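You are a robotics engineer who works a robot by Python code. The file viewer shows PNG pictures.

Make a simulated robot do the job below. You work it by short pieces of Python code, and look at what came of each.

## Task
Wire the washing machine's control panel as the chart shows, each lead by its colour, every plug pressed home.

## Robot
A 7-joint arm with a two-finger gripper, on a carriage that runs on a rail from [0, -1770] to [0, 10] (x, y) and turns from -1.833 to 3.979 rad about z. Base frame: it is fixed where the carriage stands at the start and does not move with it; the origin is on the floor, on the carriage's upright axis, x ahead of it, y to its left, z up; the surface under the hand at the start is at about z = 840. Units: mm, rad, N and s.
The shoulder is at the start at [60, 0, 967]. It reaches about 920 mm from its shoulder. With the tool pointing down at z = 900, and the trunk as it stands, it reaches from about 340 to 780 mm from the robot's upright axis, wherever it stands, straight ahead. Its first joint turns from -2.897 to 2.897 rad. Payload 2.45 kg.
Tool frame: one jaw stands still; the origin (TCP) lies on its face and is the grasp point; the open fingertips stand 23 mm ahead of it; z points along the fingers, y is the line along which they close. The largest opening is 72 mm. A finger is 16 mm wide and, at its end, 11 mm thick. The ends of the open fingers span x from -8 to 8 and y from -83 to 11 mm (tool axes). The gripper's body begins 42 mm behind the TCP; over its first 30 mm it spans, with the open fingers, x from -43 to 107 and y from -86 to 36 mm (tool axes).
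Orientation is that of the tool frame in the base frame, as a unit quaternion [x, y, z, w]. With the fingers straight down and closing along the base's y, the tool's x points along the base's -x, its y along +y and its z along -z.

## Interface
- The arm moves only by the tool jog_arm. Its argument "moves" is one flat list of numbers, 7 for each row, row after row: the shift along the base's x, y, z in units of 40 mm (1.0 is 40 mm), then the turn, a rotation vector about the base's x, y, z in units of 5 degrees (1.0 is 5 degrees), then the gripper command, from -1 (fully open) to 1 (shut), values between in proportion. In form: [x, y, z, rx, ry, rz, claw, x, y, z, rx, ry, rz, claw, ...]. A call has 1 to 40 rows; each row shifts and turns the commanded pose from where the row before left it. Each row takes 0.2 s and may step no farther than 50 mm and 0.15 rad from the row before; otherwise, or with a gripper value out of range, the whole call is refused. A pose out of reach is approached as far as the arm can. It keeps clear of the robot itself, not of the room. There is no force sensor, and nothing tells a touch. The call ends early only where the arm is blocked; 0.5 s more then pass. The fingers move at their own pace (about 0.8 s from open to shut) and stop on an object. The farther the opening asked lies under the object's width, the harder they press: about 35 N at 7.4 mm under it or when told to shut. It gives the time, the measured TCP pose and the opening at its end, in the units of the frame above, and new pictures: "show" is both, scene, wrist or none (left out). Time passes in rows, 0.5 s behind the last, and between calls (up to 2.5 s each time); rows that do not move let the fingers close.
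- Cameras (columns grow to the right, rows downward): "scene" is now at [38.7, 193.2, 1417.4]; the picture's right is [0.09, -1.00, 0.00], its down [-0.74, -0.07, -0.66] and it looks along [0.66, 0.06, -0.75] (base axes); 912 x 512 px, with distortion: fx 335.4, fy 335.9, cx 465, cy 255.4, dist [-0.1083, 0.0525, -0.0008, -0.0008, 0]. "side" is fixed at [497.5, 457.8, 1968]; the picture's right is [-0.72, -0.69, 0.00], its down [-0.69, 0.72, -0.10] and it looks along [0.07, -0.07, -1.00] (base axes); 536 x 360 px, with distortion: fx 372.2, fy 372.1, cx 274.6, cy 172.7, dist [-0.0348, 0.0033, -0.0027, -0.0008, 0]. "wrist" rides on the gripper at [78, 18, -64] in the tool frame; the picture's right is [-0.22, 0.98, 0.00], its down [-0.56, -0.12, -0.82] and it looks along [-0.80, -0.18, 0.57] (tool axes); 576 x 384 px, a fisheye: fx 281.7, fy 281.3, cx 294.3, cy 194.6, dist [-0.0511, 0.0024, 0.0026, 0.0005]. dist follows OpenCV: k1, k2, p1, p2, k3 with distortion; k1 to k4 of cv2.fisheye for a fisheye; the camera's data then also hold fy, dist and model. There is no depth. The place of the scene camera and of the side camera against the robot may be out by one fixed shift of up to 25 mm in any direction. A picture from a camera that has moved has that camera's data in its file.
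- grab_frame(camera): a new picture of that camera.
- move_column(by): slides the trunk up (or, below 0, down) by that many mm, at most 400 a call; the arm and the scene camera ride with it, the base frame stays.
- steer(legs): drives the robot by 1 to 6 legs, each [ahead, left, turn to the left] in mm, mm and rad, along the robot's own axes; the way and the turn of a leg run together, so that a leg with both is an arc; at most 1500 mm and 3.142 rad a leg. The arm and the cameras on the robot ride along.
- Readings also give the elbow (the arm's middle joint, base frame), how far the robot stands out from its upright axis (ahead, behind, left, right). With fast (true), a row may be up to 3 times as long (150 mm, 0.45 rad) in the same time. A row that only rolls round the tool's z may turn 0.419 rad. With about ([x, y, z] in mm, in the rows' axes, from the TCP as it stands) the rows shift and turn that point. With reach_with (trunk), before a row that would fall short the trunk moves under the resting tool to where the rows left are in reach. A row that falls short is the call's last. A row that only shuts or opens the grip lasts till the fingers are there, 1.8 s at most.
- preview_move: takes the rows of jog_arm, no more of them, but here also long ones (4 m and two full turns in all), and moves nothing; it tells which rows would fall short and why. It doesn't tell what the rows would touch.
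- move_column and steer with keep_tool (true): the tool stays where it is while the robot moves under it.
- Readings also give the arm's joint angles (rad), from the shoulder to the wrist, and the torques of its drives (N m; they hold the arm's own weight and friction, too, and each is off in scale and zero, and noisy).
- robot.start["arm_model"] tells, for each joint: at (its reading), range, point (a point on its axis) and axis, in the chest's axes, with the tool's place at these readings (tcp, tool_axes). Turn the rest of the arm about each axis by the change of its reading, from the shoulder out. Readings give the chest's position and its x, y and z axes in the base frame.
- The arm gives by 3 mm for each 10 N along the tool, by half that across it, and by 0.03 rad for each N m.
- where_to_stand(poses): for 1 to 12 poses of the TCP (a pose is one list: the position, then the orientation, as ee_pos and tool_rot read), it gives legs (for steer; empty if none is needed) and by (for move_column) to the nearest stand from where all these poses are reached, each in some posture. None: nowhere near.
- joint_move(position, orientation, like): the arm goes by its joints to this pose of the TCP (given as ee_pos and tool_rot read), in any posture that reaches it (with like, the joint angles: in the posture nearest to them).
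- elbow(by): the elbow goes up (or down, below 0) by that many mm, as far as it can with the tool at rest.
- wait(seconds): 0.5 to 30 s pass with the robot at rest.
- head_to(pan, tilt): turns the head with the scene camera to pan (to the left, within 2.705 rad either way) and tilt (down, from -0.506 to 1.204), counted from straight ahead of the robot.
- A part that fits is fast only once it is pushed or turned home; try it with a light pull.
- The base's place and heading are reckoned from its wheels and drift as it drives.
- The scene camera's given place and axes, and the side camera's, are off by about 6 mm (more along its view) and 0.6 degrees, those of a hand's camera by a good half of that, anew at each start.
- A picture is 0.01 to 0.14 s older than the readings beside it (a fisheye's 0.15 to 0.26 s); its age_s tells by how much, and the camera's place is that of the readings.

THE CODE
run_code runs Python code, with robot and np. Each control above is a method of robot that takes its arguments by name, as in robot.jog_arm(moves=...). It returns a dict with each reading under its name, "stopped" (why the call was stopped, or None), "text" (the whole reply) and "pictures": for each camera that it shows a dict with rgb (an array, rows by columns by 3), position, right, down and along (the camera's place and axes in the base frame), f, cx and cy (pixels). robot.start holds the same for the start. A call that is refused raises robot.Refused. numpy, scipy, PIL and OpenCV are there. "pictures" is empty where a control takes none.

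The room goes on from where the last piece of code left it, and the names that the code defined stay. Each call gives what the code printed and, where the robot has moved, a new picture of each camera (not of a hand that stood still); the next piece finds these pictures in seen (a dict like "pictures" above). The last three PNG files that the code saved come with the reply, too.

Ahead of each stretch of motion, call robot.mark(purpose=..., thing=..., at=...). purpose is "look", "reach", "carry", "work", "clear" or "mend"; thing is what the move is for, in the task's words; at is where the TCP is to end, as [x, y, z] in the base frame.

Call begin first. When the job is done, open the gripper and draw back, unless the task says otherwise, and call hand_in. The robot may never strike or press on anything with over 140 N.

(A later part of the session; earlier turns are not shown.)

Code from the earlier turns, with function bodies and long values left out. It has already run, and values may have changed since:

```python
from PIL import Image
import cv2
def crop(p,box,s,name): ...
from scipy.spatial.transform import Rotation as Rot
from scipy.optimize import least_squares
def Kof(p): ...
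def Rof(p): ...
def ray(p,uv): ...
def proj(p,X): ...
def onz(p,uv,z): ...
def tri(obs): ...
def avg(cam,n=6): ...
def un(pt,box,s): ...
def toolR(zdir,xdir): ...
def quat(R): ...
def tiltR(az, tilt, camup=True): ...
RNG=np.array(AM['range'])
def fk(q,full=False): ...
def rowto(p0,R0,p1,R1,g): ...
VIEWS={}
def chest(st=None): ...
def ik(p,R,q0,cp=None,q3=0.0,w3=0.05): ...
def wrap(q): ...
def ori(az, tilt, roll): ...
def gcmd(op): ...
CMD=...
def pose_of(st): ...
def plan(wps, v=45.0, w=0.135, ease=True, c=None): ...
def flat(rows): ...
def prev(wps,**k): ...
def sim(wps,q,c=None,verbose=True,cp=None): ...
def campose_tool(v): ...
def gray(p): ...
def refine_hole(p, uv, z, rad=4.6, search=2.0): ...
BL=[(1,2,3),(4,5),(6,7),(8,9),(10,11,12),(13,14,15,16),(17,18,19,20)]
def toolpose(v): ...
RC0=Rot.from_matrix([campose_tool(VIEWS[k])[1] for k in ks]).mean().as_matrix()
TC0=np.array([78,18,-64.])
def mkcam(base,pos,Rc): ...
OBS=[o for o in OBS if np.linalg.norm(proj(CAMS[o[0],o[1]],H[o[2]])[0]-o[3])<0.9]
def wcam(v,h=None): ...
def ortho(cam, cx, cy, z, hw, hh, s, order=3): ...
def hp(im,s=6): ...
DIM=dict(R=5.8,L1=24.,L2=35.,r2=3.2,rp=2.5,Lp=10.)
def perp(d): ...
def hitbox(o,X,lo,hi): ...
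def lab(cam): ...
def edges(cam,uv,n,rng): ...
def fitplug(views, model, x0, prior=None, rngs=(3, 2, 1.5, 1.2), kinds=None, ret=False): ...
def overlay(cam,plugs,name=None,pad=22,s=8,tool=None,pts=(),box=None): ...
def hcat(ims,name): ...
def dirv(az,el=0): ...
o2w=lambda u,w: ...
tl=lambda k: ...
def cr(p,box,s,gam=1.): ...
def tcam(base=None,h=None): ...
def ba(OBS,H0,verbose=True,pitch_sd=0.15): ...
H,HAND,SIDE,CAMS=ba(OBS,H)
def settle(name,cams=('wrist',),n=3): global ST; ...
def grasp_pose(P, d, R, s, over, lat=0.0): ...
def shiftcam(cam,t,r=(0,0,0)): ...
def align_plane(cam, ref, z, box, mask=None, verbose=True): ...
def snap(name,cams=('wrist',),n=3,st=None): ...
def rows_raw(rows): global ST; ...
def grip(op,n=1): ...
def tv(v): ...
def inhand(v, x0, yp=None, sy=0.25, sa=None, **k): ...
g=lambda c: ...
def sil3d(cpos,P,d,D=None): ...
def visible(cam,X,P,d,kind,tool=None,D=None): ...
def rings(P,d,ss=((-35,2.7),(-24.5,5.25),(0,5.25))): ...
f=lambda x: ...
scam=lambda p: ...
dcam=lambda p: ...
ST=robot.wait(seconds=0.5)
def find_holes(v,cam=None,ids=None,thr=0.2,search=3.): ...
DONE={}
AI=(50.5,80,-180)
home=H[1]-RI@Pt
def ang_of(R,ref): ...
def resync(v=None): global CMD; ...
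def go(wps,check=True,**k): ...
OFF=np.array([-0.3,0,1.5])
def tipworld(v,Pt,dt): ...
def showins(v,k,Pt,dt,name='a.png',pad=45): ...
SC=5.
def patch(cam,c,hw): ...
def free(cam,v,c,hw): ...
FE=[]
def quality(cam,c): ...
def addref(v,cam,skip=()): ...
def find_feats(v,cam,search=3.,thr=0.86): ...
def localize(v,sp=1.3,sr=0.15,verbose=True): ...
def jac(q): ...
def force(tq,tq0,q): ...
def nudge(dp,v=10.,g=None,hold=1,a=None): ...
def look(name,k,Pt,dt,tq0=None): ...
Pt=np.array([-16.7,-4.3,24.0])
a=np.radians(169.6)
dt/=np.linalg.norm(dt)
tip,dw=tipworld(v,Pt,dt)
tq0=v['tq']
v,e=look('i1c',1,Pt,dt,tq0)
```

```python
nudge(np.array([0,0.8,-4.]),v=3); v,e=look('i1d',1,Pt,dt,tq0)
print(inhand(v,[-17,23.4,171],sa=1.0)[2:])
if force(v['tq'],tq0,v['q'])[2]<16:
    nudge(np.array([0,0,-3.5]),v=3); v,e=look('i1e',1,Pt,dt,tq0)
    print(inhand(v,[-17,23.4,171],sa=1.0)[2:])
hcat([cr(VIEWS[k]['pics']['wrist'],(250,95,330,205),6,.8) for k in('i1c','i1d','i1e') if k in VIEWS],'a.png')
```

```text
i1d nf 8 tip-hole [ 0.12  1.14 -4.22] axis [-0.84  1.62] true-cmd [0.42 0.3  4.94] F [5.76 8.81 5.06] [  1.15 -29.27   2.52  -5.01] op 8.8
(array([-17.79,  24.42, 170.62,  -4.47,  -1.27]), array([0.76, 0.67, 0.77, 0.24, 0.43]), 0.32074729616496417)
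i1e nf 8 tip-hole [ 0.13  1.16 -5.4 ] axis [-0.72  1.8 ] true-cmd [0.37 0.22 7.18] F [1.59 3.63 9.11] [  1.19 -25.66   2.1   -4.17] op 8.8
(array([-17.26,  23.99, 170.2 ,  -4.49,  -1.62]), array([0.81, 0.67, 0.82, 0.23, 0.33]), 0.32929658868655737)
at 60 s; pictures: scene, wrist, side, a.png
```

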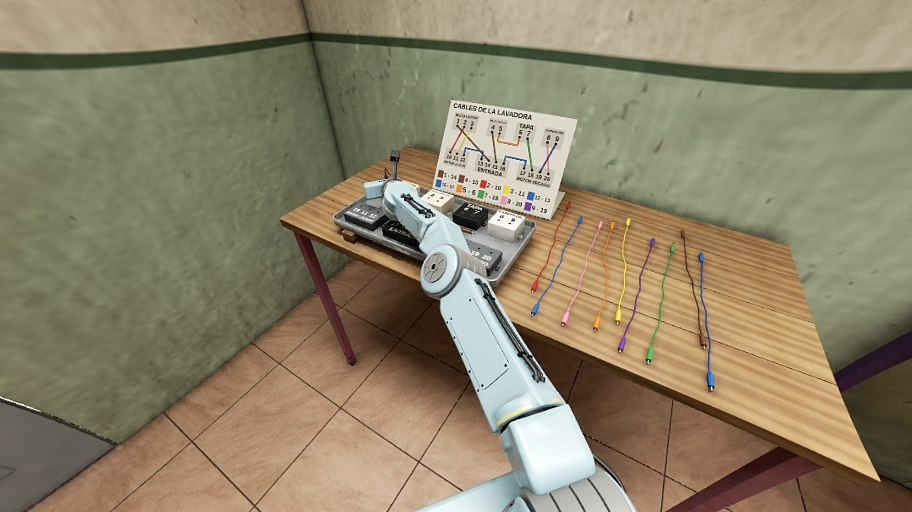

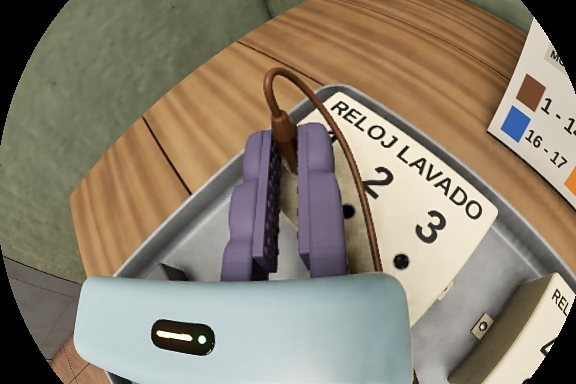

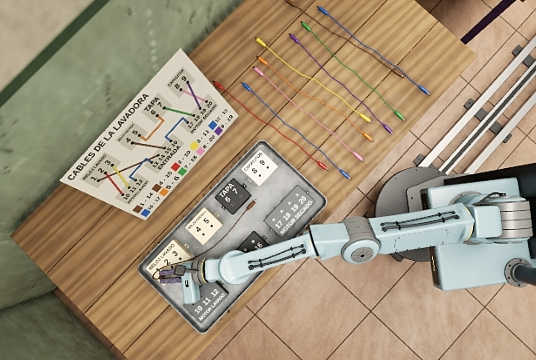

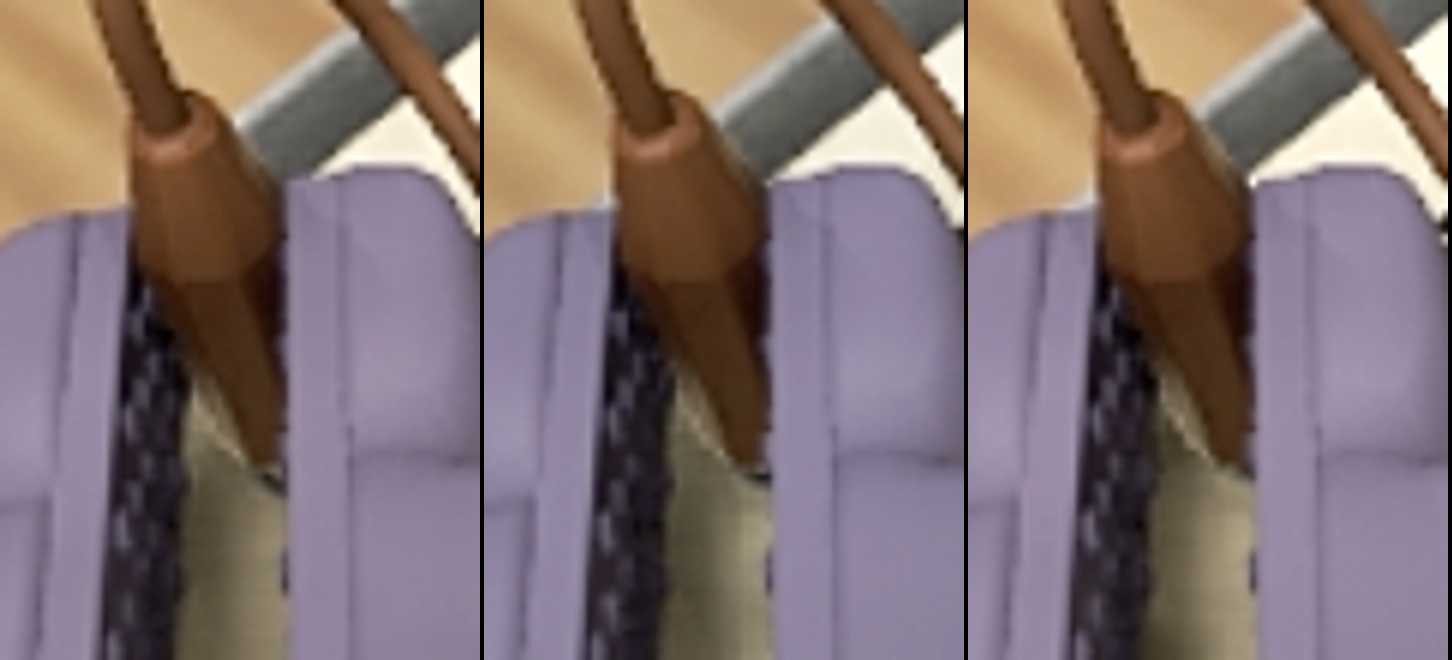

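```python
for nm in('i1f','i1g','i1h'):
    nudge(np.array([0,0,-3.5]),v=3); v,e=look(nm,1,Pt,dt,tq0)
    if force(v['tq'],tq0,v['q'])[2]>17 or e[2]<-9: break
print(inhand(v,[-17,23.4,171],sa=1.0)[2:])
hcat([cr(VIEWS[k]['pics']['wrist'],(250,95,330,205),5,.8) for k in('i1e','i1f','i1g','i1h') if k in VIEWS],'a.png')
```

```text
i1f nf 8 tip-hole [ 0.11  1.16 -9.7 ] axis [-0.71  1.77] true-cmd [0.34 0.24 6.39] F [5.07 8.06 8.95] [  1.19 -25.72   2.06  -3.76] op 8.8
(array([-17.63,  24.4 , 170.24,  -4.56,  -1.61]), array([0.91, 0.77, 0.87, 0.28, 0.36]), 0.333977075365565)
at 61 s; pictures: scene, wrist, side, a.png
```

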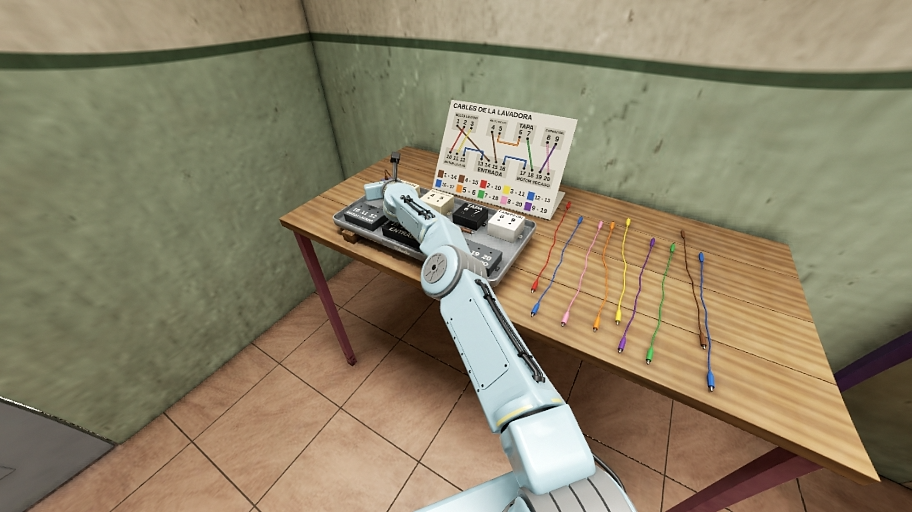

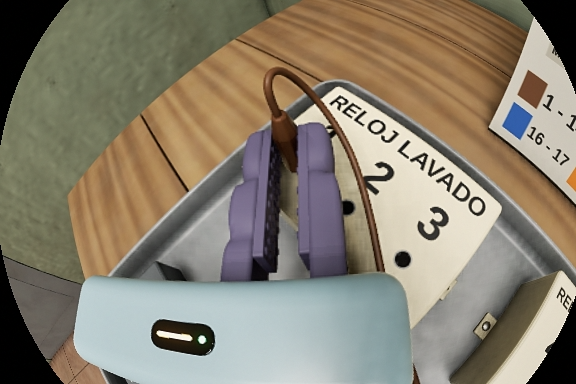

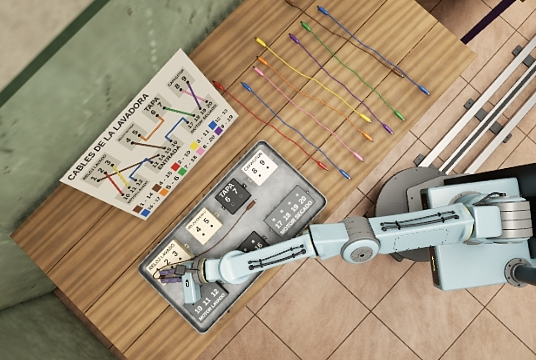

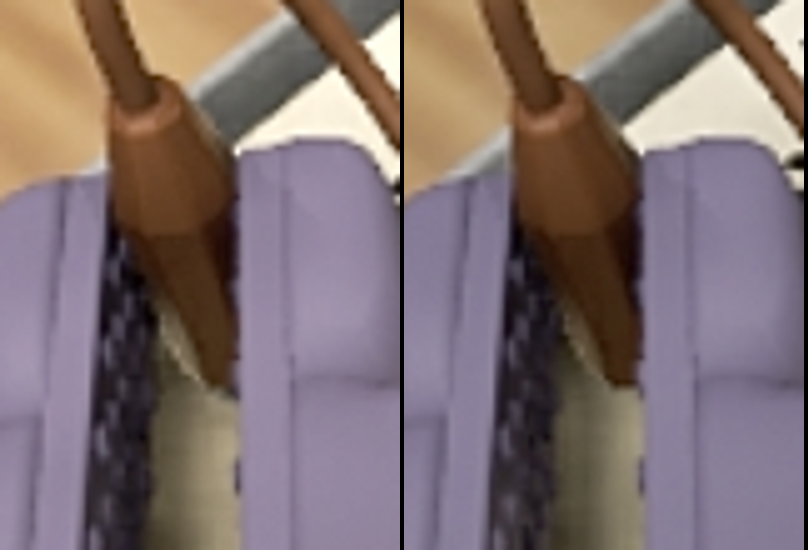

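```python
nudge(np.array([0,0,-2.5]),v=3); v,e=look('i1g',1,Pt,dt,tq0)
lag=(v['loc'][0]-CMD['p'])[2]-2.3
robot.mark(purpose="work",thing="light pull on the brown plug in socket 1",at=[float(x) for x in home])
nudge(np.array([0,0,lag+2.0]),v=4); v,e=look('i1h',1,Pt,dt,tq0)
print(inhand(v,[-17,23.4,171],sa=1.0)[2:])
```

```text
i1g nf 8 tip-hole [  0.09   1.18 -10.09] axis [-0.63  1.93] true-cmd [0.28 0.17 8.43] F [ 4.38  7.38 10.79] [  1.34 -24.02   2.14  -3.25] op 8.8
i1h nf 8 tip-hole [  0.02   1.11 -10.04] axis [-1.1   1.22] true-cmd [0.44 0.48 0.67] F [ 6.01  7.55 -3.51] [  0.33 -36.95   3.97  -7.79] op 8.8
(array([-17.47,  24.55, 169.63,  -4.56,  -1.75]), array([0.97, 0.81, 0.97, 0.29, 0.38]), 0.3732581456661774)
at 64 s; pictures: scene, wrist, side
```

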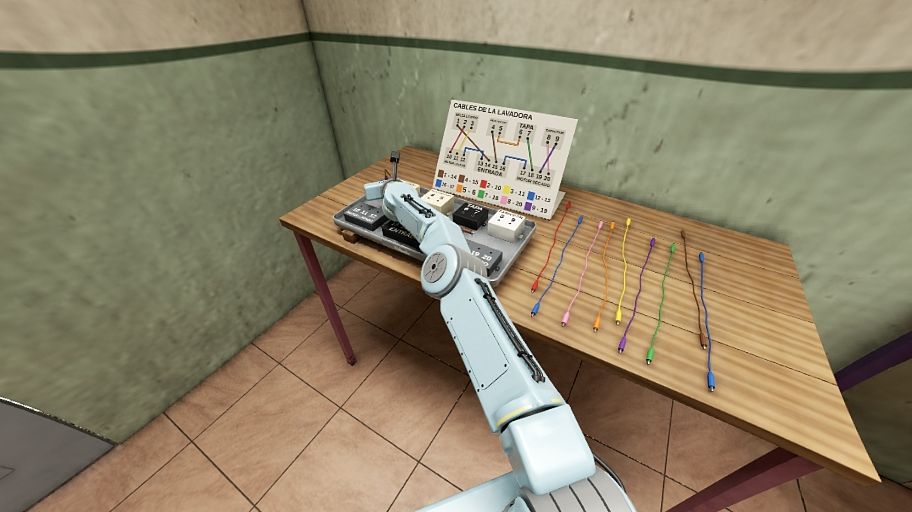

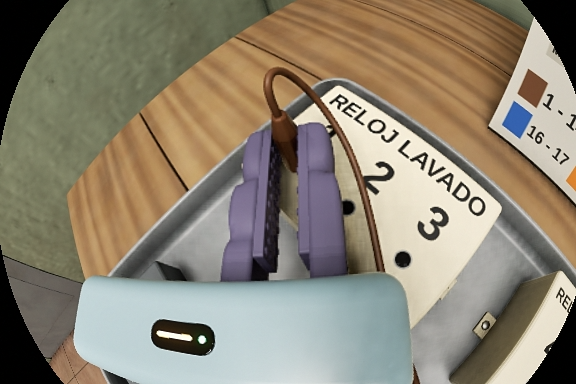

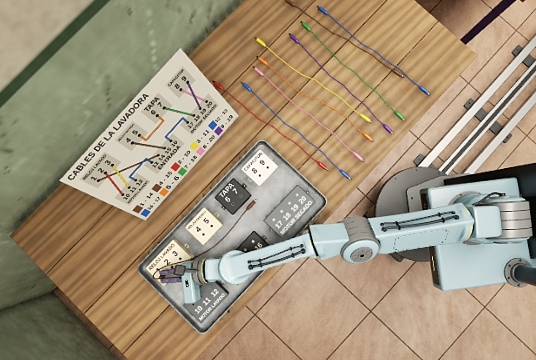

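```python
DONE[1]='brown'; DIM['Lp']=9.9
robot.mark(purpose="clear",thing="brown plug in socket 1",at=[550,735,1010])
nudge(np.array([0,0,-1.5]),v=4,hold=0)
grip(20)
R=CMD['R']; fw=dirv(CMD['a'][0]); p=CMD['p'].copy()
go([(p+1.5*R[:,1]-6*fw+[0,0,3],CMD['a'],CMD['g']),(p+2*R[:,1]-28*fw+[0,0,22],CMD['a'],CMD['g']),([552,705,1030],(52,62,-180),CMD['g'])],v=25)
v=settle('r1',('wrist','side')); localize(v)
hcat([showins(v,1,v['loc'][1].T@(H[1]-v['loc'][0]),v['loc'][1].T@np.array([0,0,-1.]),None,pad=40),ortho(dcam(v['pics']['side']),520,600,882,240,130,2.2)],'a.png')
```

```text
opening 20.2 None
t 67.1 n 7 pos [ 554.   705.4 1031.6] err [2.  0.4 1.6] rot err [0.24 0.3  0.4 ] op 20.2 q [ 0.29  1.06  0.85  0.94 -1.58  0.51 -2.43] chestz 966.6
feats 29 holes [4, 5, 6, 7] rms 0.04 true [ 554.47  705.92 1031.9 ] +- [0.2  0.16 0.13] true-cmd [2.47 0.92 1.9 ] [0.18 0.24 0.32] true-read [0.47 0.42 0.2 ]
at 68 s; pictures: scene, wrist, side, a.png
```

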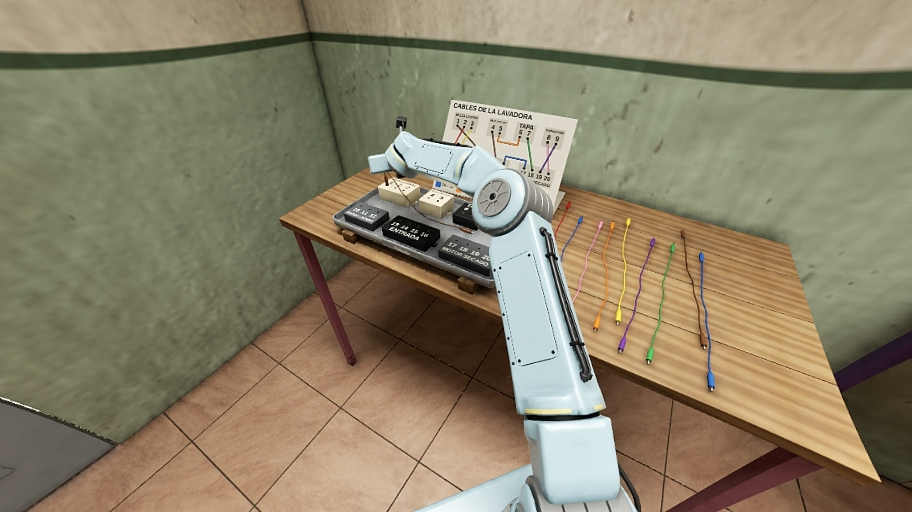

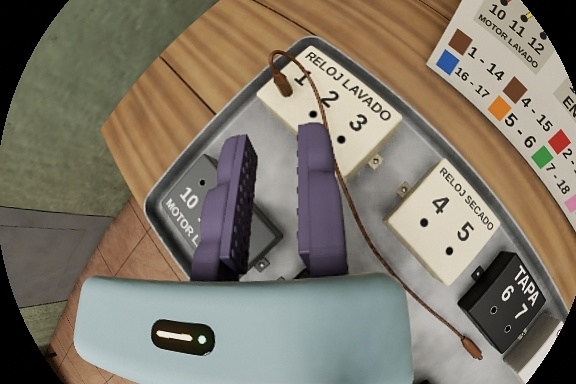

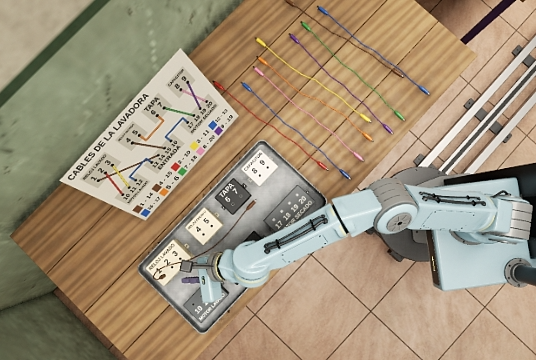

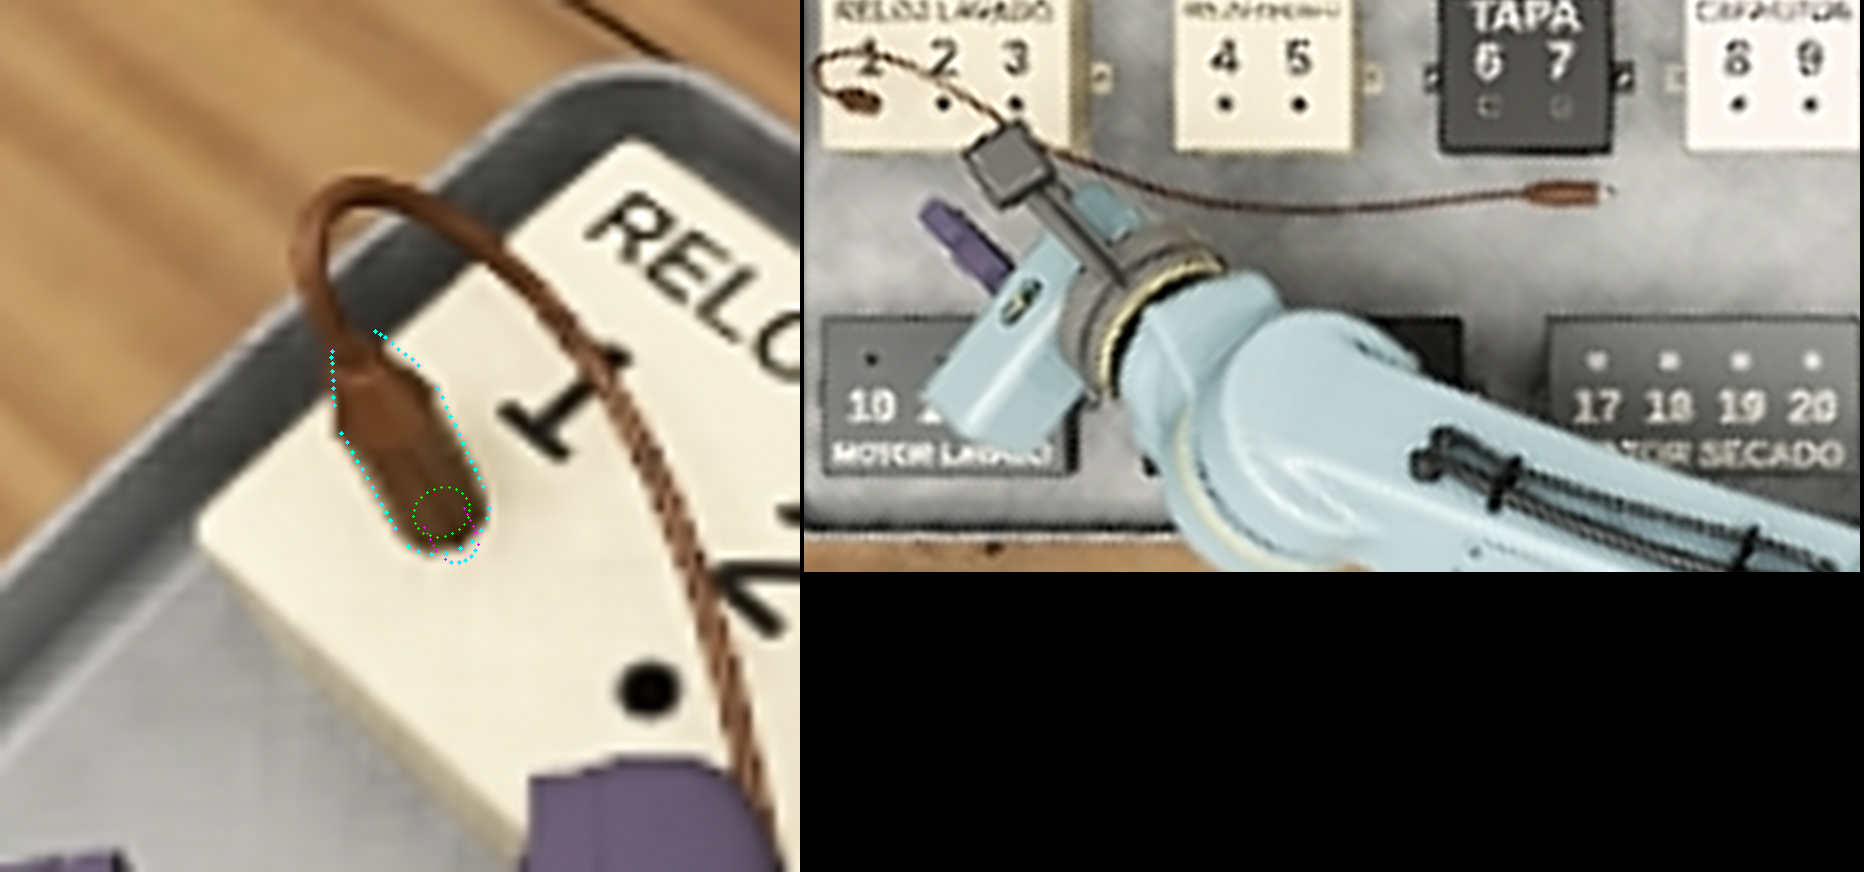

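```python
cam=v['cam']; tlv=(*v['loc'],v['op'])
x,sg,e=fitplug([(cam,tlv)],lambda x,i:(H[1]+[0,0,x[0]],np.array([0,0,-1.]),dict(DIM,L1=x[1],L2=x[2],R=x[3])),[0,24.5,35,5.25],kinds=['side','taper','rim','rear']); print('seated',x,sg,e)
P0=onz(dcam(v['pics']['side']),proj(dcam(v['pics']['side']),[559,479,882]),882)[0]
x,sg,e=fitplug([(cam,tlv),(dcam(v['pics']['side']),None)],lambda x,i:(x[:3],dirv(x[3]),DIM),[559.5,479,882,-89]); print('free',x,sg,e); PF=x
overlay(cam,[(x[:3],dirv(x[3]))],'a.png',pad=15)
def sols(p,R,cz=None,q3s=(-1.2,-.6,0,.6,1.2)):
    c,C=chest(); cp=c.copy(); cp[2]=cz or c[2]; out=[]
    for q3 in q3s:
        for w in ([0,1.2,2.6],[0,-1.2,2.6],[2.8,1.2,0],[-2.8,-1.2,0],[1.5,1.5,0],[-1.5,1.5,0],[1.5,-1.5,0],[-1.5,-1.5,0]):
            q,e=ik(np.array(p,float),R,np.r_[0,0.9,q3,1.0,w],cp=cp,q3=q3,w3=1); q=wrap(q)
            if e<0.05 and q[3]>0.2 and not any(np.abs(q-o).max()<0.05 for o in out): out.append(q)
    for q in out: print('  ',q,'margin %.2f'%np.minimum(q-RNG[:,0],RNG[:,1]-q)[[0,1,2,4,5,6]].min())
    return out
def Gpt(al,mode,c=4.4):
    al=np.radians(al); sx=1 if mode=='A' else -1
    return np.array([sx*(8-c*np.sin(al)),-3.9,23-c*np.cos(al)]),np.array([-sx*np.cos(al),0,np.sin(al)])
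G,dG=Gpt(18,'A'); A2=(94,-18,-180); pk=PF[:3]-17.5*dirv(PF[3])-ori(*A2)@G; print(pk,ori(*A2)@dG)
sols(pk,ori(*A2),1100)
A3=(12,72,-180); pi_=H[14]+[0,0,17.5]-ori(*A3)@G; print(pi_); _=sols(pi_,ori(*A3),1100)
```

```text
seated [ 0.23 24.16 35.91  5.08] [0.34 1.45 0.81 0.1 ] 0.45979944056486005
free [562.14 479.76 880.44 -89.54] [0.09 0.47 0.62 0.28] 0.24588271149644608
[565.93 497.03 900.39] [ 0.07 -1.    0.  ]
   [-0.12  1.52 -1.2   0.55  0.33  1.89  1.4 ] margin 0.54
   [-0.12  1.52 -1.2   0.55 -1.6  -1.89 -0.54] margin 0.54
   [-0.03  1.4  -0.6   0.55 -0.19  1.74  1.61] margin 0.65
   [-0.03  1.4  -0.6   0.55 -2.26 -1.74 -0.46] margin 0.60
   [ 0.11  1.36  0.    0.55 -0.77  1.73  1.79] margin 0.70
   [ 0.11  1.36  0.    0.55 -2.86 -1.73 -0.29] margin 0.01
   [ 0.25  1.4   0.6   0.55 -1.41  1.85  1.89] margin 0.65
   [ 0.25  1.4   0.6   0.55  2.9  -1.85 -0.08] margin -0.04
   [ 0.34  1.52  1.2   0.55 -2.1   2.08  1.85] margin 0.54
   [ 0.34  1.52  1.2   0.55  2.45 -2.08  0.12] margin 0.41
[467.7  618.83 918.94]
   [-0.84  1.56 -1.2   1.44 -0.7   0.1  -0.96] margin 0.50
   [-0.84  1.56 -1.2   1.44  2.49 -0.1   2.23] margin 0.37
   [-0.59  1.25 -0.6   1.44  1.6  -0.65  2.94] margin 0.06
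   [-0.59  1.25 -0.6   1.44 -1.88  0.65 -0.53] margin 0.81
   [-0.24  1.15  0.    1.44  1.45 -1.13  2.92] margin 0.08
   [-0.24  1.15  0.    1.44 -2.3   1.13 -0.84] margin 0.56
   [ 0.11  1.25  0.6   1.44  1.31 -1.56  2.83] margin 0.18
   [ 0.11  1.25  0.6   1.44 -2.76  1.56 -1.24] margin 0.11
   [ 0.35  1.56  1.2   1.44  1.05 -1.96  2.61] margin 0.39
   [ 0.35  1.56  1.2   1.44  2.91  1.96 -1.81] margin -0.05
at 68 s; pictures: a.png
```

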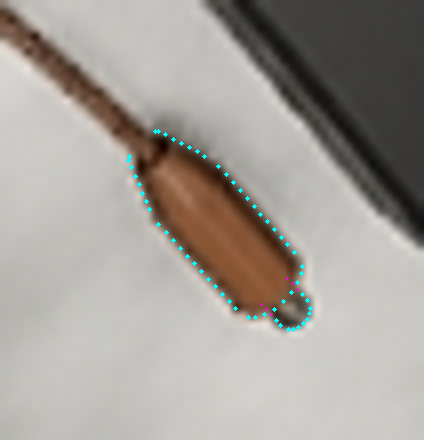

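```python
DIM.update(R=5.15,L2=35.3)
def boxpts(lo,hi,n=3): return np.array([[x,y,z] for x in np.linspace(lo[0],hi[0],n) for y in np.linspace(lo[1],hi[1],n) for z in np.linspace(lo[2],hi[2],n)])
def handpts(op,n=5):
    cc=TC0+HAND[:3]-12.5*RC0[:,2]; camp=cc+boxpts([-12.5]*3,[12.5]*3,3)@RC0.T
    ph=np.linspace(0,2*np.pi,20,endpoint=False); ring=lambda r,z:np.c_[r*np.cos(ph),r*np.sin(ph),np.full(20,z)]
    return dict(fix=np.vstack([boxpts([-8,.5,-42],[8,15,14],n),boxpts([-8,.5,14],[8,11.5,23],3)]),mov=np.vstack([boxpts([-8,-op-14.5,-42],[8,-op,14],n),boxpts([-8,-op-11,14],[8,-op,23],3)]),
      body=boxpts([-18,-86,-72],[18,36,-42],9),box=boxpts([-46,-17,-92],[-28,17,-55],4),cam=camp,arm=np.linspace([40,5,-88],cc,6),
      wrist=np.vstack([ring(42,-75),ring(42,-95),ring(40,-130),ring(50,-160),ring(55,-185)]))
FLOOR=875.5; TABLE=840.5
def obstacles():
    O={}
    for b in BL:
        h0,h1=H[b[0]],H[b[-1]]; back=b[0]<10
        O['blk%d'%b[0]]=([h0[0]-(20 if back else 48),h1[1]-22,800],[h0[0]+(50 if back else 19),h0[1]+22,h0[2]])
    O['floor']=([412,345,800],[668,850,FLOOR]); O['table']=([372,-280,808],[1000,1000,TABLE])
    O['rimF']=([408,340,800],[420,855,894]); O['rimB']=([660,340,800],[672,855,894]); O['rimR']=([408,338,800],[672,350,894]); O['rimL']=([408,845,800],[672,857,894])
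    O['chart']=([755,290,800],[900,720,1120])
    for k in DONE: O['plug%d'%k]=(H[k]+[-5,-5,0],H[k]+[5,5,36])
    return O
def clearance(p,R,op,skip=(),top=4):
    out=[]; O=obstacles()
    for nm,X in handpts(op).items():
        W=p+X@R.T
        for k,(lo,hi) in O.items():
            if k in skip: continue
            q=np.maximum(np.array(lo)-W,W-np.array(hi)); d=np.linalg.norm(np.maximum(q,0),axis=1)+np.minimum(q.max(1),0); out.append((round(float(d.min()),1),nm,k))
    return sorted(out)[:top]
def pathclear(wps,skip=(),top=3,c=None,**k):
    c=c or CMD; rows,_=plan(wps,c=c,**k); p=c['p']+OFF;R=c['R'].copy(); best={}
    for r in rows:
        for h in range(2):
            p=p+np.array(r[:3])*20; R=Rot.from_rotvec(np.array(r[3:6])*2.5,degrees=True).as_matrix()@R
            for d,a,b in clearance(p,R,max(9,36*(1-r[6])),skip,6): best[a,b]=min(best.get((a,b),1e9),d)
    return sorted((d,*k) for k,d in best.items())[:top]
def jpath(q0,q1,n=12,op=20):
    c,C=chest()
    for s in np.linspace(0,1,n):
        p,R=fk(np.array(q0)*(1-s)+np.array(q1)*s); p=c+C@p; R=C@R; print(p.round(0),R[:,2],R[:,0],clearance(p,R,op,top=1))
AP=(90,5,-180); RP=ori(*AP); pj=np.array([561,546,1000.])
L=sols(pj,RP,q3s=(-.9,-.5,0)); qj=[q for q in L if q[5]<0 and abs(q[2]+.5)<.05][0]
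jpath(ST['joint angles'],qj,9)
```

```text
Traceback (most recent call last):
  File "code41", line 41, in <module>
    L=sols(pj,RP,q3s=(-.9,-.5,0)); qj=[q for q in L if q[5]<0 and abs(q[2]+.5)<.05][0]
                                      ~~~~~~~~~~~~~~~~~~~~~~~~~~~~~~~~~~~~~~~~~~~~~^^^
IndexError: list index out of range
at 68 s; pictures: none, as the robot has not moved
```

```python
L=sols(pj,RP,cz=1057,q3s=(-.9,-.5,0)); qj=[q for q in L if q[5]<0 and abs(q[2]+.5)<.05][0]
def jpath(q0,q1,n=12,op=20,dz=0):
    c,C=chest(); c=c+[0,0,dz]
    for s in np.linspace(0,1,n):
        p,R=fk(np.array(q0)*(1-s)+np.array(q1)*s); p=c+C@p; R=C@R; print(p.round(0),R[:,2],R[:,0],clearance(p,R,op,top=1))
jpath(ST['joint angles'],qj,9,dz=90)
print(clearance(np.array([562,548,900.]),RP,12)); print(clearance(np.array([535,557,900.]),ori(115,0,-180),9))
```

```text
[-0.09  1.21 -0.9   0.64  0.36  1.76  1.5 ] margin 0.85
   [-0.09  1.21 -0.9   0.64 -1.69 -1.76 -0.55] margin 0.85
   [-0.    1.15 -0.5   0.64  0.04  1.65  1.65] margin 0.91
   [-0.    1.15 -0.5   0.64 -2.11 -1.65 -0.5 ] margin 0.75
   [ 0.13  1.11  0.    0.64 -0.4   1.59  1.83] margin 0.95
   [ 0.13  1.11  0.    0.64 -2.6  -1.59 -0.37] margin 0.26
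[ 555.  705. 1121.] [ 0.54  0.7  -0.47] [0.29 0.37 0.88] [(167.1, 'mov', 'plug1')]
[ 575.  714. 1119.] [ 0.54  0.77 -0.34] [0.17 0.29 0.94] [(156.6, 'fix', 'chart')]
[ 580.  721. 1113.] [ 0.46  0.85 -0.27] [0.07 0.27 0.96] [(151.5, 'mov', 'plug1')]
[ 575.  722. 1098.] [ 0.33  0.9  -0.28] [0.   0.3  0.95] [(139.1, 'mov', 'plug1')]
[ 564.  714. 1075.] [ 0.18  0.91 -0.38] [-0.04  0.4   0.92] [(122.8, 'fix', 'plug1')]
[ 554.  693. 1045.] [ 0.05  0.83 -0.55] [-0.07  0.55  0.83] [(108.9, 'fix', 'blk1')]
[ 550.  656. 1017.] [-0.02  0.67 -0.75] [-0.08  0.74  0.67] [(78.2, 'fix', 'blk4')]
[552. 606. 999.] [-0.04  0.41 -0.91] [-0.06  0.91  0.41] [(57.9, 'fix', 'blk4')]
[ 561.  546. 1000.] [ 0.    0.09 -1.  ] [-0.    1.    0.09] [(67.1, 'fix', 'blk4')]
[(0.9, 'fix', 'floor'), (0.9, 'mov', 'floor'), (2.2, 'fix', 'blk6'), (29.2, 'mov', 'blk6')]
[(1.5, 'fix', 'floor'), (1.5, 'mov', 'floor'), (4.9, 'mov', 'blk13'), (26.6, 'fix', 'blk13')]
at 68 s; pictures: none, as the robot has not moved
```

```python
robot.mark(purpose="mend",thing="brown lead's free plug, away from the block's wall",at=[562,548,900])
ST=robot.move_column(by=90)
def jmove(p,a,like):
    global ST,CMD
    R=ori(*a); ST=robot.joint_move(position=[float(x) for x in p],orientation=quat(R),like=[float(x) for x in like])
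    CMD=dict(p=np.array(p,float),R=R,g=CMD['g'],a=np.array(a,float)); pp,RR=pose_of(ST)
    print('t',ST['t'],ST['stopped'],'err',pp-p,Rot.from_matrix(RR@R.T).as_rotvec(degrees=True),'q',np.array(ST['joint angles']),ST['chest position'])
jmove(pj,AP,qj)
go([([560,548,932],AP,gcmd(12))],v=30); v=settle('m1',('wrist',)); localize(v)
Image.fromarray(ortho(v['cam'],550,520,FLOOR+1.9,70,45,8)).save('a.png')
```

```text
t 73.7 None err [-0.2 -0.4  0.3] [ 0.19 -0.    0.  ] q [-0.    1.14 -0.49  0.64 -2.12 -1.64 -0.51] [0.9, 7.9, 1056.0]
t 75.5 n 4 pos [562.  549.8 930.9] err [ 2.   1.8 -1.1] rot err [ 0.19 -0.    0.  ] op 11.8 q [-0.02  1.21 -0.52  0.72 -2.13 -1.49 -0.61] chestz 1056.0
feats 26 holes [6, 7, 14, 15, 16] rms 0.26 true [560.98 549.44 931.7 ] +- [0.08 0.07 0.05] true-cmd [ 0.98  1.44 -0.3 ] [-0.23 -0.02  0.03] true-read [-0.92 -0.26  0.8 ]
at 76 s; pictures: scene, wrist, side, a.png
```

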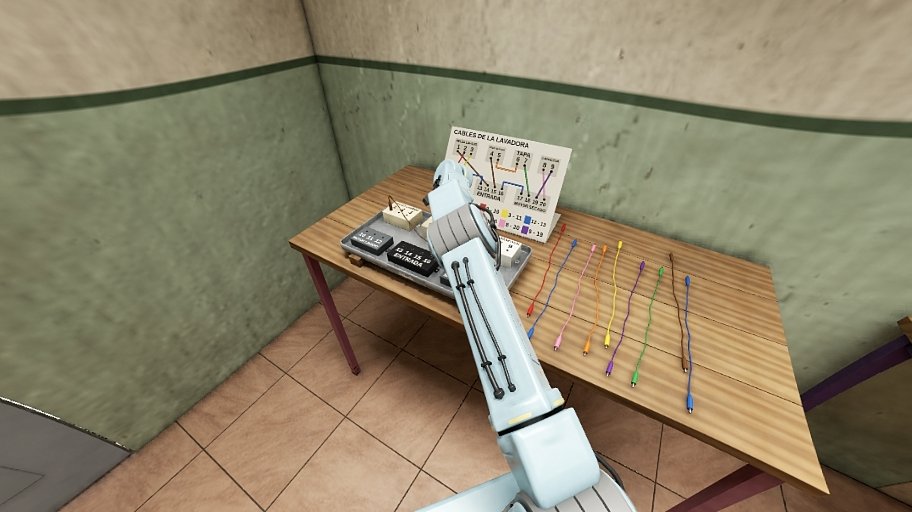

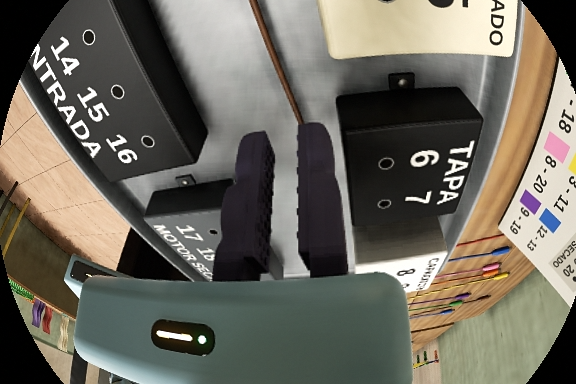

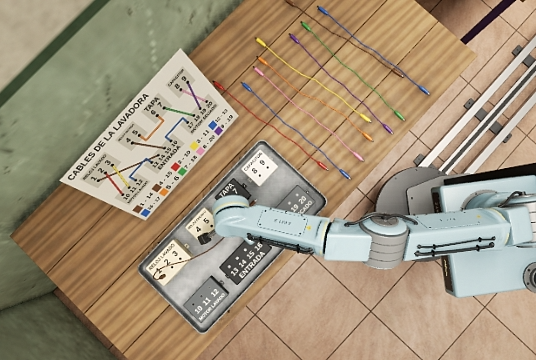

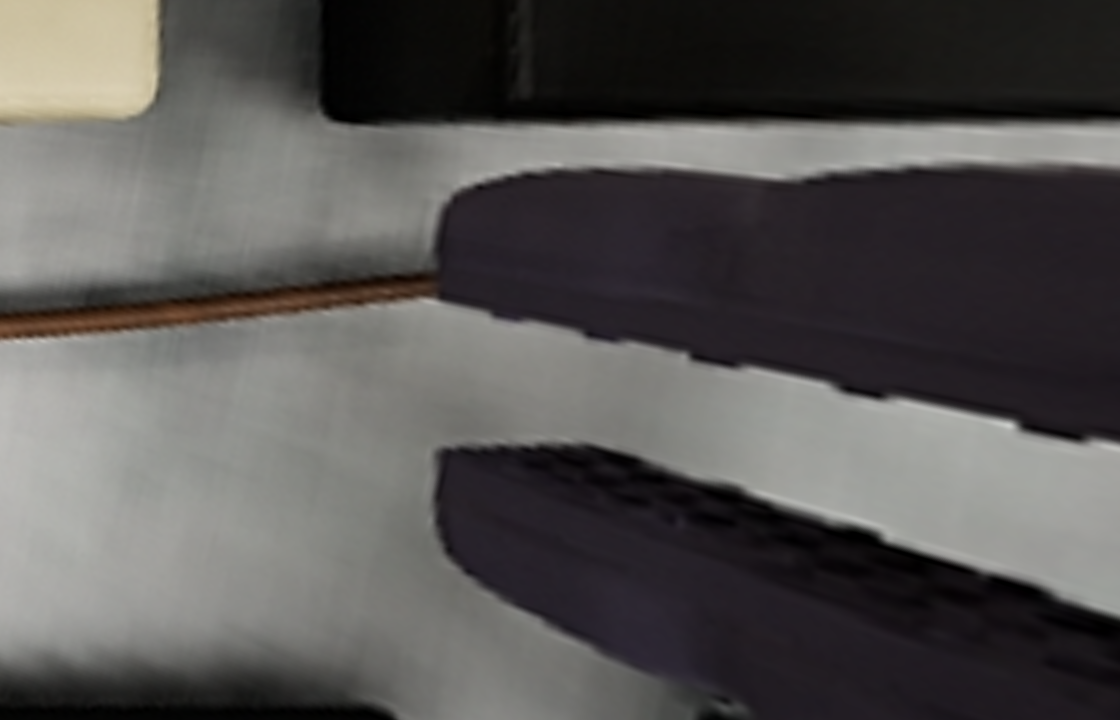

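```python
OFF=v['loc'][0]-CMD['p']
go([(np.array([561.3,549,898.8])-OFF,(90,0,-180),gcmd(12))],v=14,hold=1)
grip(0)
go([(np.array([548,551,900.])-OFF,(103,0,-180),1),(np.array([536.5,559,900.3])-OFF,(115,0,-180),1)],v=12)
v=settle('m2',('wrist',)); localize(v)
Image.fromarray(ortho(v['cam'],545,530,FLOOR+4,70,45,8)).save('a.png')
```

```text
t 77.0 n 5 pos [559.5 548.3 899.4] err [-0.82  0.74  0.3 ] rot err [-0.   -0.16  0.  ] op 11.8 q [-0.02  1.3  -0.54  0.62 -2.15 -1.55 -0.53] chestz 1056.1
opening 1.2 None
t 79.5 n 5 pos [535.5 556.6 901. ] err [-0.02 -0.96  0.4 ] rot err [-0.16 -0.04  0.16] op 0.9 q [-0.08  1.24 -0.52  0.74 -2.2  -1.48 -0.99] chestz 1056.0
feats 20 holes [5, 15, 16, 17] rms 0.40 true [535.15 557.97 900.72] +- [0.05 0.05 0.05] true-cmd [-0.37  0.42  0.12] [-0.5  -0.14  0.05] true-read [-0.35  1.37 -0.28]
at 80 s; pictures: scene, wrist, side, a.png
```

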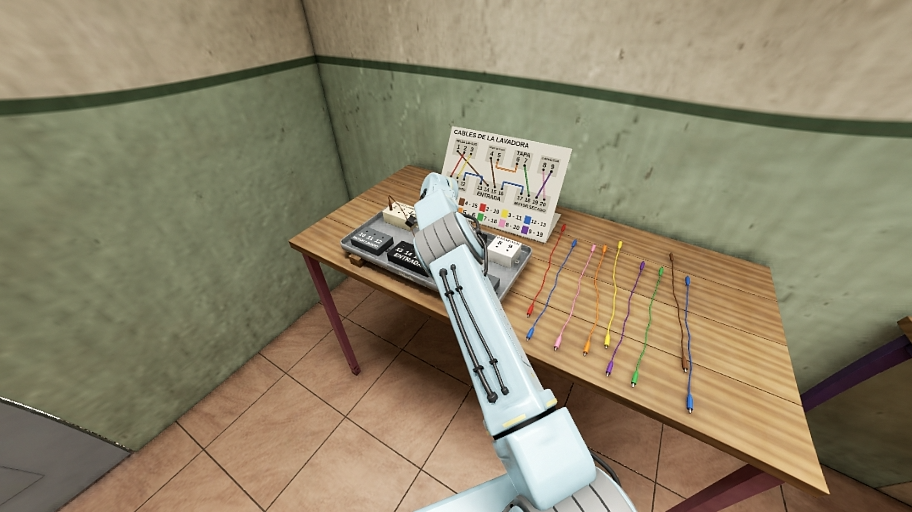

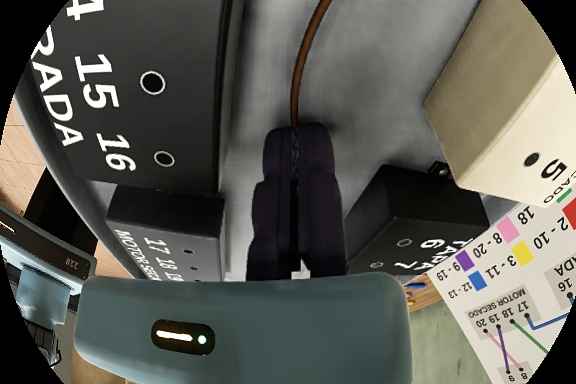

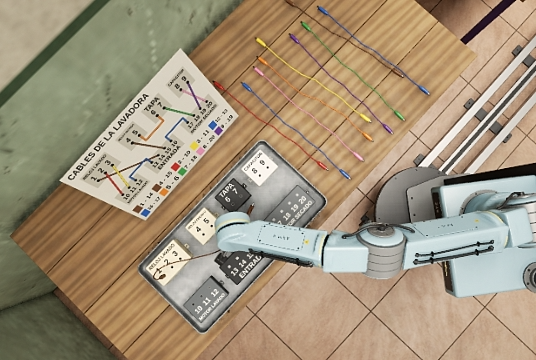

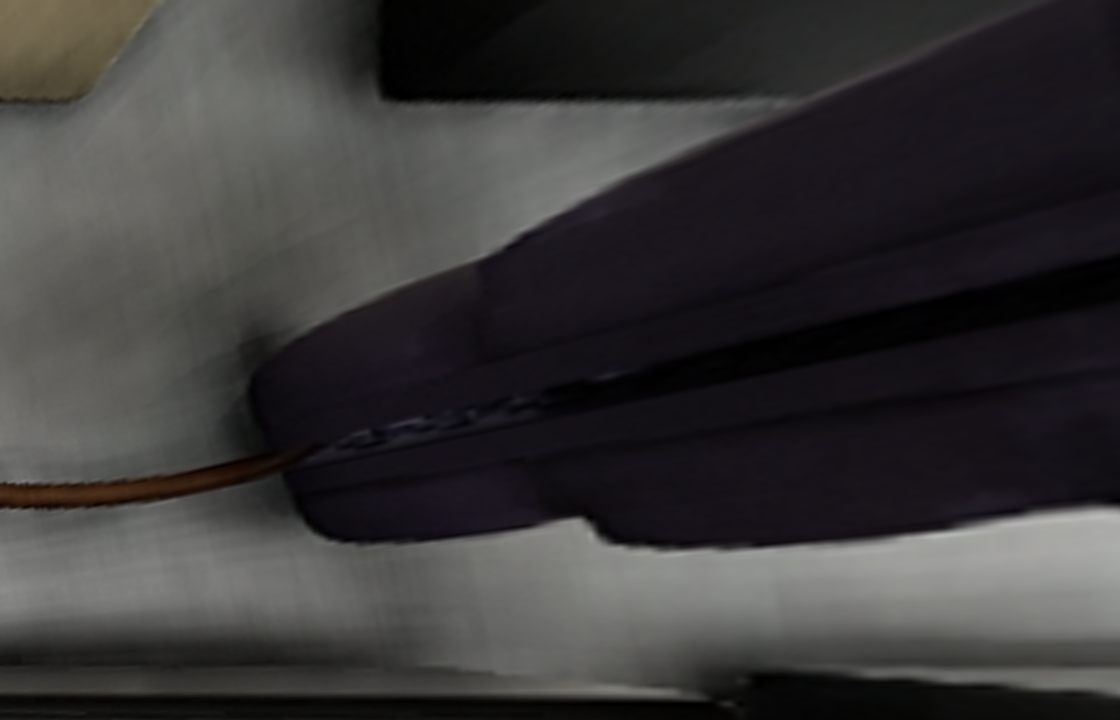

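```python
OFF=np.array([0.2,0.8,0.])
grip(8)
robot.mark(purpose="reach",thing="brown lead, free plug",at=[555,512,900])
G,dG=Gpt(24,'A'); A2=(112,-24,-180); pk=np.array([549,512,880.5])-ori(*A2)@G
wps=[(CMD['p']+[4,-3,16],(114,-4,-180),gcmd(10)),(pk+[-3,3,24],A2,gcmd(20))]
print(pathclear(wps,skip=('floor',)),clearance(pk,ori(*A2),17,skip=('floor',)))
go(wps,v=20); v=settle('g2a',('wrist',)); localize(v)
Image.fromarray(ortho(v['cam'],548,515,FLOOR+5,60,40,8)).save('a.png')
```

```text
opening 7.8 None
[(6.9, 'mov', 'blk13'), (13.3, 'fix', 'blk6'), (14.3, 'mov', 'blk17')] [(8.6, 'fix', 'blk6'), (17.0, 'mov', 'blk17'), (17.1, 'cam', 'blk13'), (28.0, 'body', 'blk6')]
t 82.8 n 5 pos [548.2 519.  925. ] err [-0.65  0.64  0.63] rot err [ 0.08 -0.14  0.04] op 19.6 q [-0.13  1.31 -0.67  0.62 -2.34 -1.76 -0.71] chestz 1056.0
feats 15 holes [6, 16, 17, 18] rms 0.40 true [547.8  519.22 924.79] +- [0.1  0.1  0.07] true-cmd [-1.05  0.86  0.43] [-0.14 -0.14 -0.2 ] true-read [-0.4   0.22 -0.11]
at 83 s; pictures: scene, wrist, side, a.png
```

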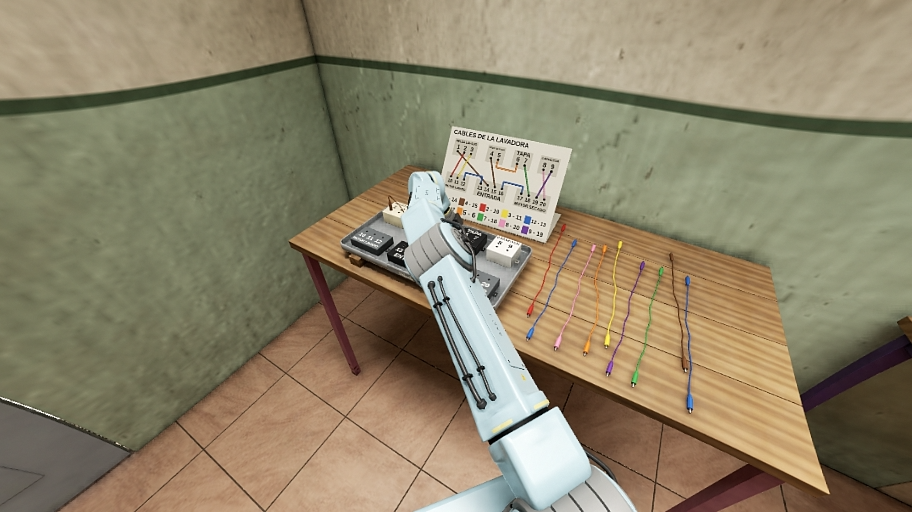

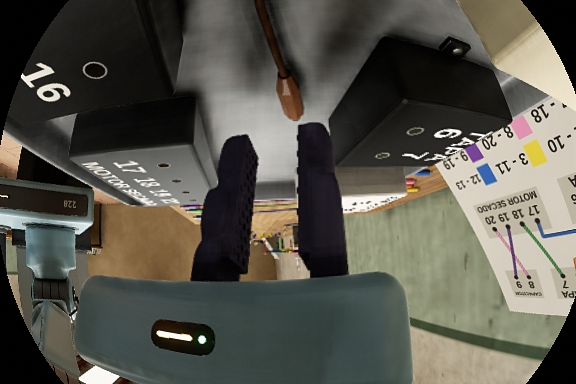

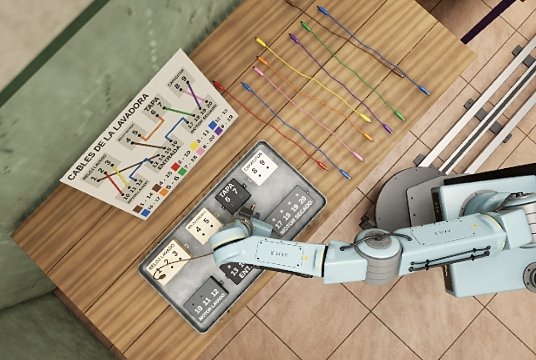

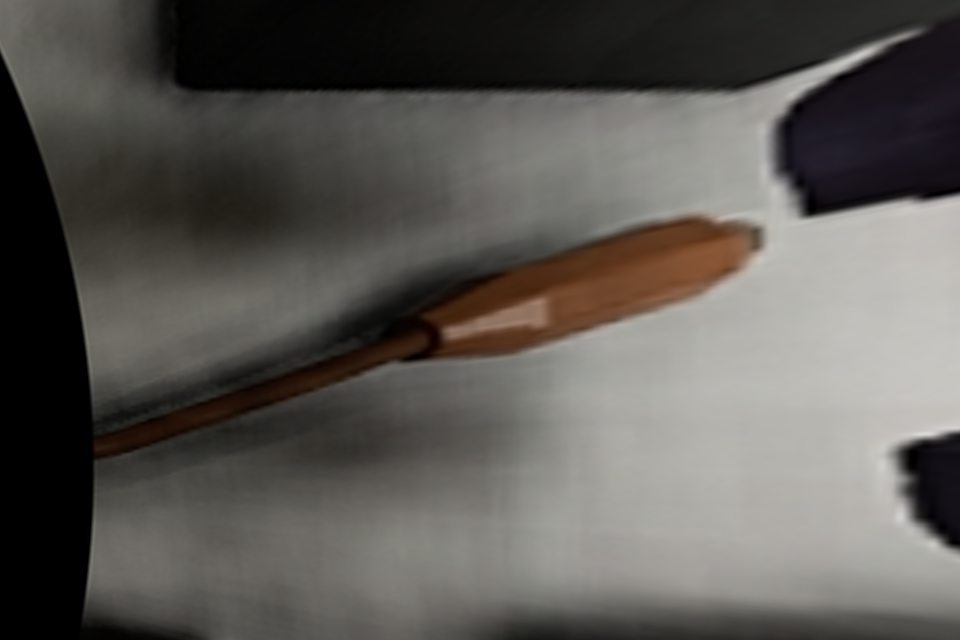

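```python
def addobs(names):
    global OBS
    for nm in names:
        OBS=[o for o in OBS if o[0]!=nm]+[(nm,'wrist',o[0],o[3],0,0) for o in VIEWS[nm]['obs'] if o[1]=='hole']
addobs(['c1d','r1','m1','m2','g2a'])
Hold={k:H[k].copy() for k in H}
H,HAND,SIDE,CAMS=ba(OBS,H)
for f in FE: f.pop('T',None); f.pop('q',None)
for k in('v2','v3','v4'): addref(VIEWS[k],CAMS[k,'wrist'])
addref(VIEWS['c1d'],CAMS['c1d','wrist'],skip=[(13,'digit'),(14,'digit'),(15,'digit')])
for k in('m1','m2','g2a'):
    vv=VIEWS[k]; vv.pop('loc'); localize(vv)
    print([(o[0],o[1][0],round(float(np.linalg.norm(proj(vv['cam'],o[2])[0]-o[3])),1)) for o in vv['obs']])
```

```text
ang -0.017 pitch 31.971 hand [ 1.44 -1.6   0.94  0.1  -0.08 -0.11] +- [0.3  0.32 0.44 0.06 0.06 0.07] side [  3.9   -8.46 -12.83   0.35  -0.11  -0.1 ]
(1, 2, 3) [599.21 797.68 919.11] [0.57 0.5  0.58]
(4, 5) [599.26 641.87 919.04] [0.43 0.32 0.53]
(6, 7) [599.33 526.89 906.87] [0.38 0.29 0.52]
(8, 9) [599.28 416.74 918.82] [0.38 0.33 0.55]
(10, 11, 12) [486.51 802.86 902.62] [0.51 0.5  0.55]
(13, 14, 15, 16) [486.43 658.69 902.82] [0.38 0.34 0.52]
(17, 18, 19, 20) [486.4 478.9 902.8] [0.31 0.27 0.54]
('v5', 'wrist') rms 0.05 [ 0.64 -0.09 -0.24 -0.06 -0.06  0.04]
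('v1', 'wrist') rms 0.14 [-0.05  0.18  0.49  0.06 -0.03  0.01]
('v0', 'side') rms 0.07 None
('c1d', 'wrist') rms 0.07 [ 0.11  0.38 -0.11  0.07 -0.01  0.04]
('r1', 'wrist') rms 0.03 [ 0.26 -0.52 -0.05 -0.01 -0.02  0.04]
('m1', 'wrist') rms 0.04 [-0.3   0.03  0.33 -0.01 -0.01 -0.02]
('m2', 'wrist') rms 0.04 [ 0.21  0.4  -0.3  -0.02  0.01  0.06]
('g2a', 'wrist') rms 0.05 [-0.35 -0.39 -0.31 -0.03 -0.01 -0.01]
feats 26 holes [6, 7, 14, 15, 16] rms 0.28 true [561.15 549.36 932.28] +- [0.09 0.08 0.05] true-cmd [1.15 1.36 0.28] [-0.05 -0.01  0.04] true-read [-0.75 -0.34  1.38]
[(4, 't', 0.4), (6, 'h', 0.2), (6, 'd', 0.1), (7, 'h', 0.3), (7, 'd', 0.3), (6, 't', 0.1), (6, 't', 0.1), (6, 't', 0.1), (6, 't', 0.1), (6, 't', 0.6), (14, 'h', 0.5), (14, 'd', 0.4), (15, 'h', 0.4), (15, 'd', 0.5), (16, 'h', 0.4), (16, 'd', 0.5), (13, 't', 0.7), (13, 't', 0.7), (13, 't', 0.6), (13, 't', 0.6), (13, 't', 0.5), (13, 't', 0.2), (17, 'd', 0.3), (17, 't', 0.2), (17, 't', 0.1), (17, 't', 0.2)]
feats 20 holes [5, 15, 16, 17] rms 0.36 true [535.29 557.99 901.3 ] +- [0.06 0.06 0.05] true-cmd [-0.23  0.43  0.7 ] [-0.33 -0.12  0.08] true-read [-0.21  1.39  0.3 ]
[(5, 'h', 0.3), (4, 't', 0.3), (6, 'd', 0.0), (7, 'd', 0.1), (6, 't', 0.1), (6, 't', 0.0), (6, 't', 0.0), (6, 't', 0.1), (15, 'h', 0.4), (15, 'd', 1.0), (16, 'h', 0.5), (16, 'd', 0.9), (13, 't', 1.1), (13, 't', 0.9), (13, 't', 0.4), (17, 'h', 0.5), (17, 'd', 0.2), (17, 't', 0.4), (17, 't', 0.3), (17, 't', 0.3)]
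feats 15 holes [6, 16, 17, 18] rms 0.22 true [547.99 519.24 925.32] +- [0.09 0.07 0.05] true-cmd [-0.86  0.88  0.95] [-0.03 -0.19 -0.13] true-read [-0.21  0.24  0.42]
[(6, 'h', 0.4), (6, 'd', 0.1), (7, 'd', 0.1), (6, 't', 0.4), (6, 't', 0.1), (6, 't', 0.1), (6, 't', 0.1), (6, 't', 0.6), (16, 'h', 0.1), (17, 'h', 0.5), (17, 'd', 0.1), (18, 'h', 0.4), (17, 't', 0.3), (17, 't', 0.3), (17, 't', 0.2)]
at 83 s; pictures: none, as the robot has not moved
```

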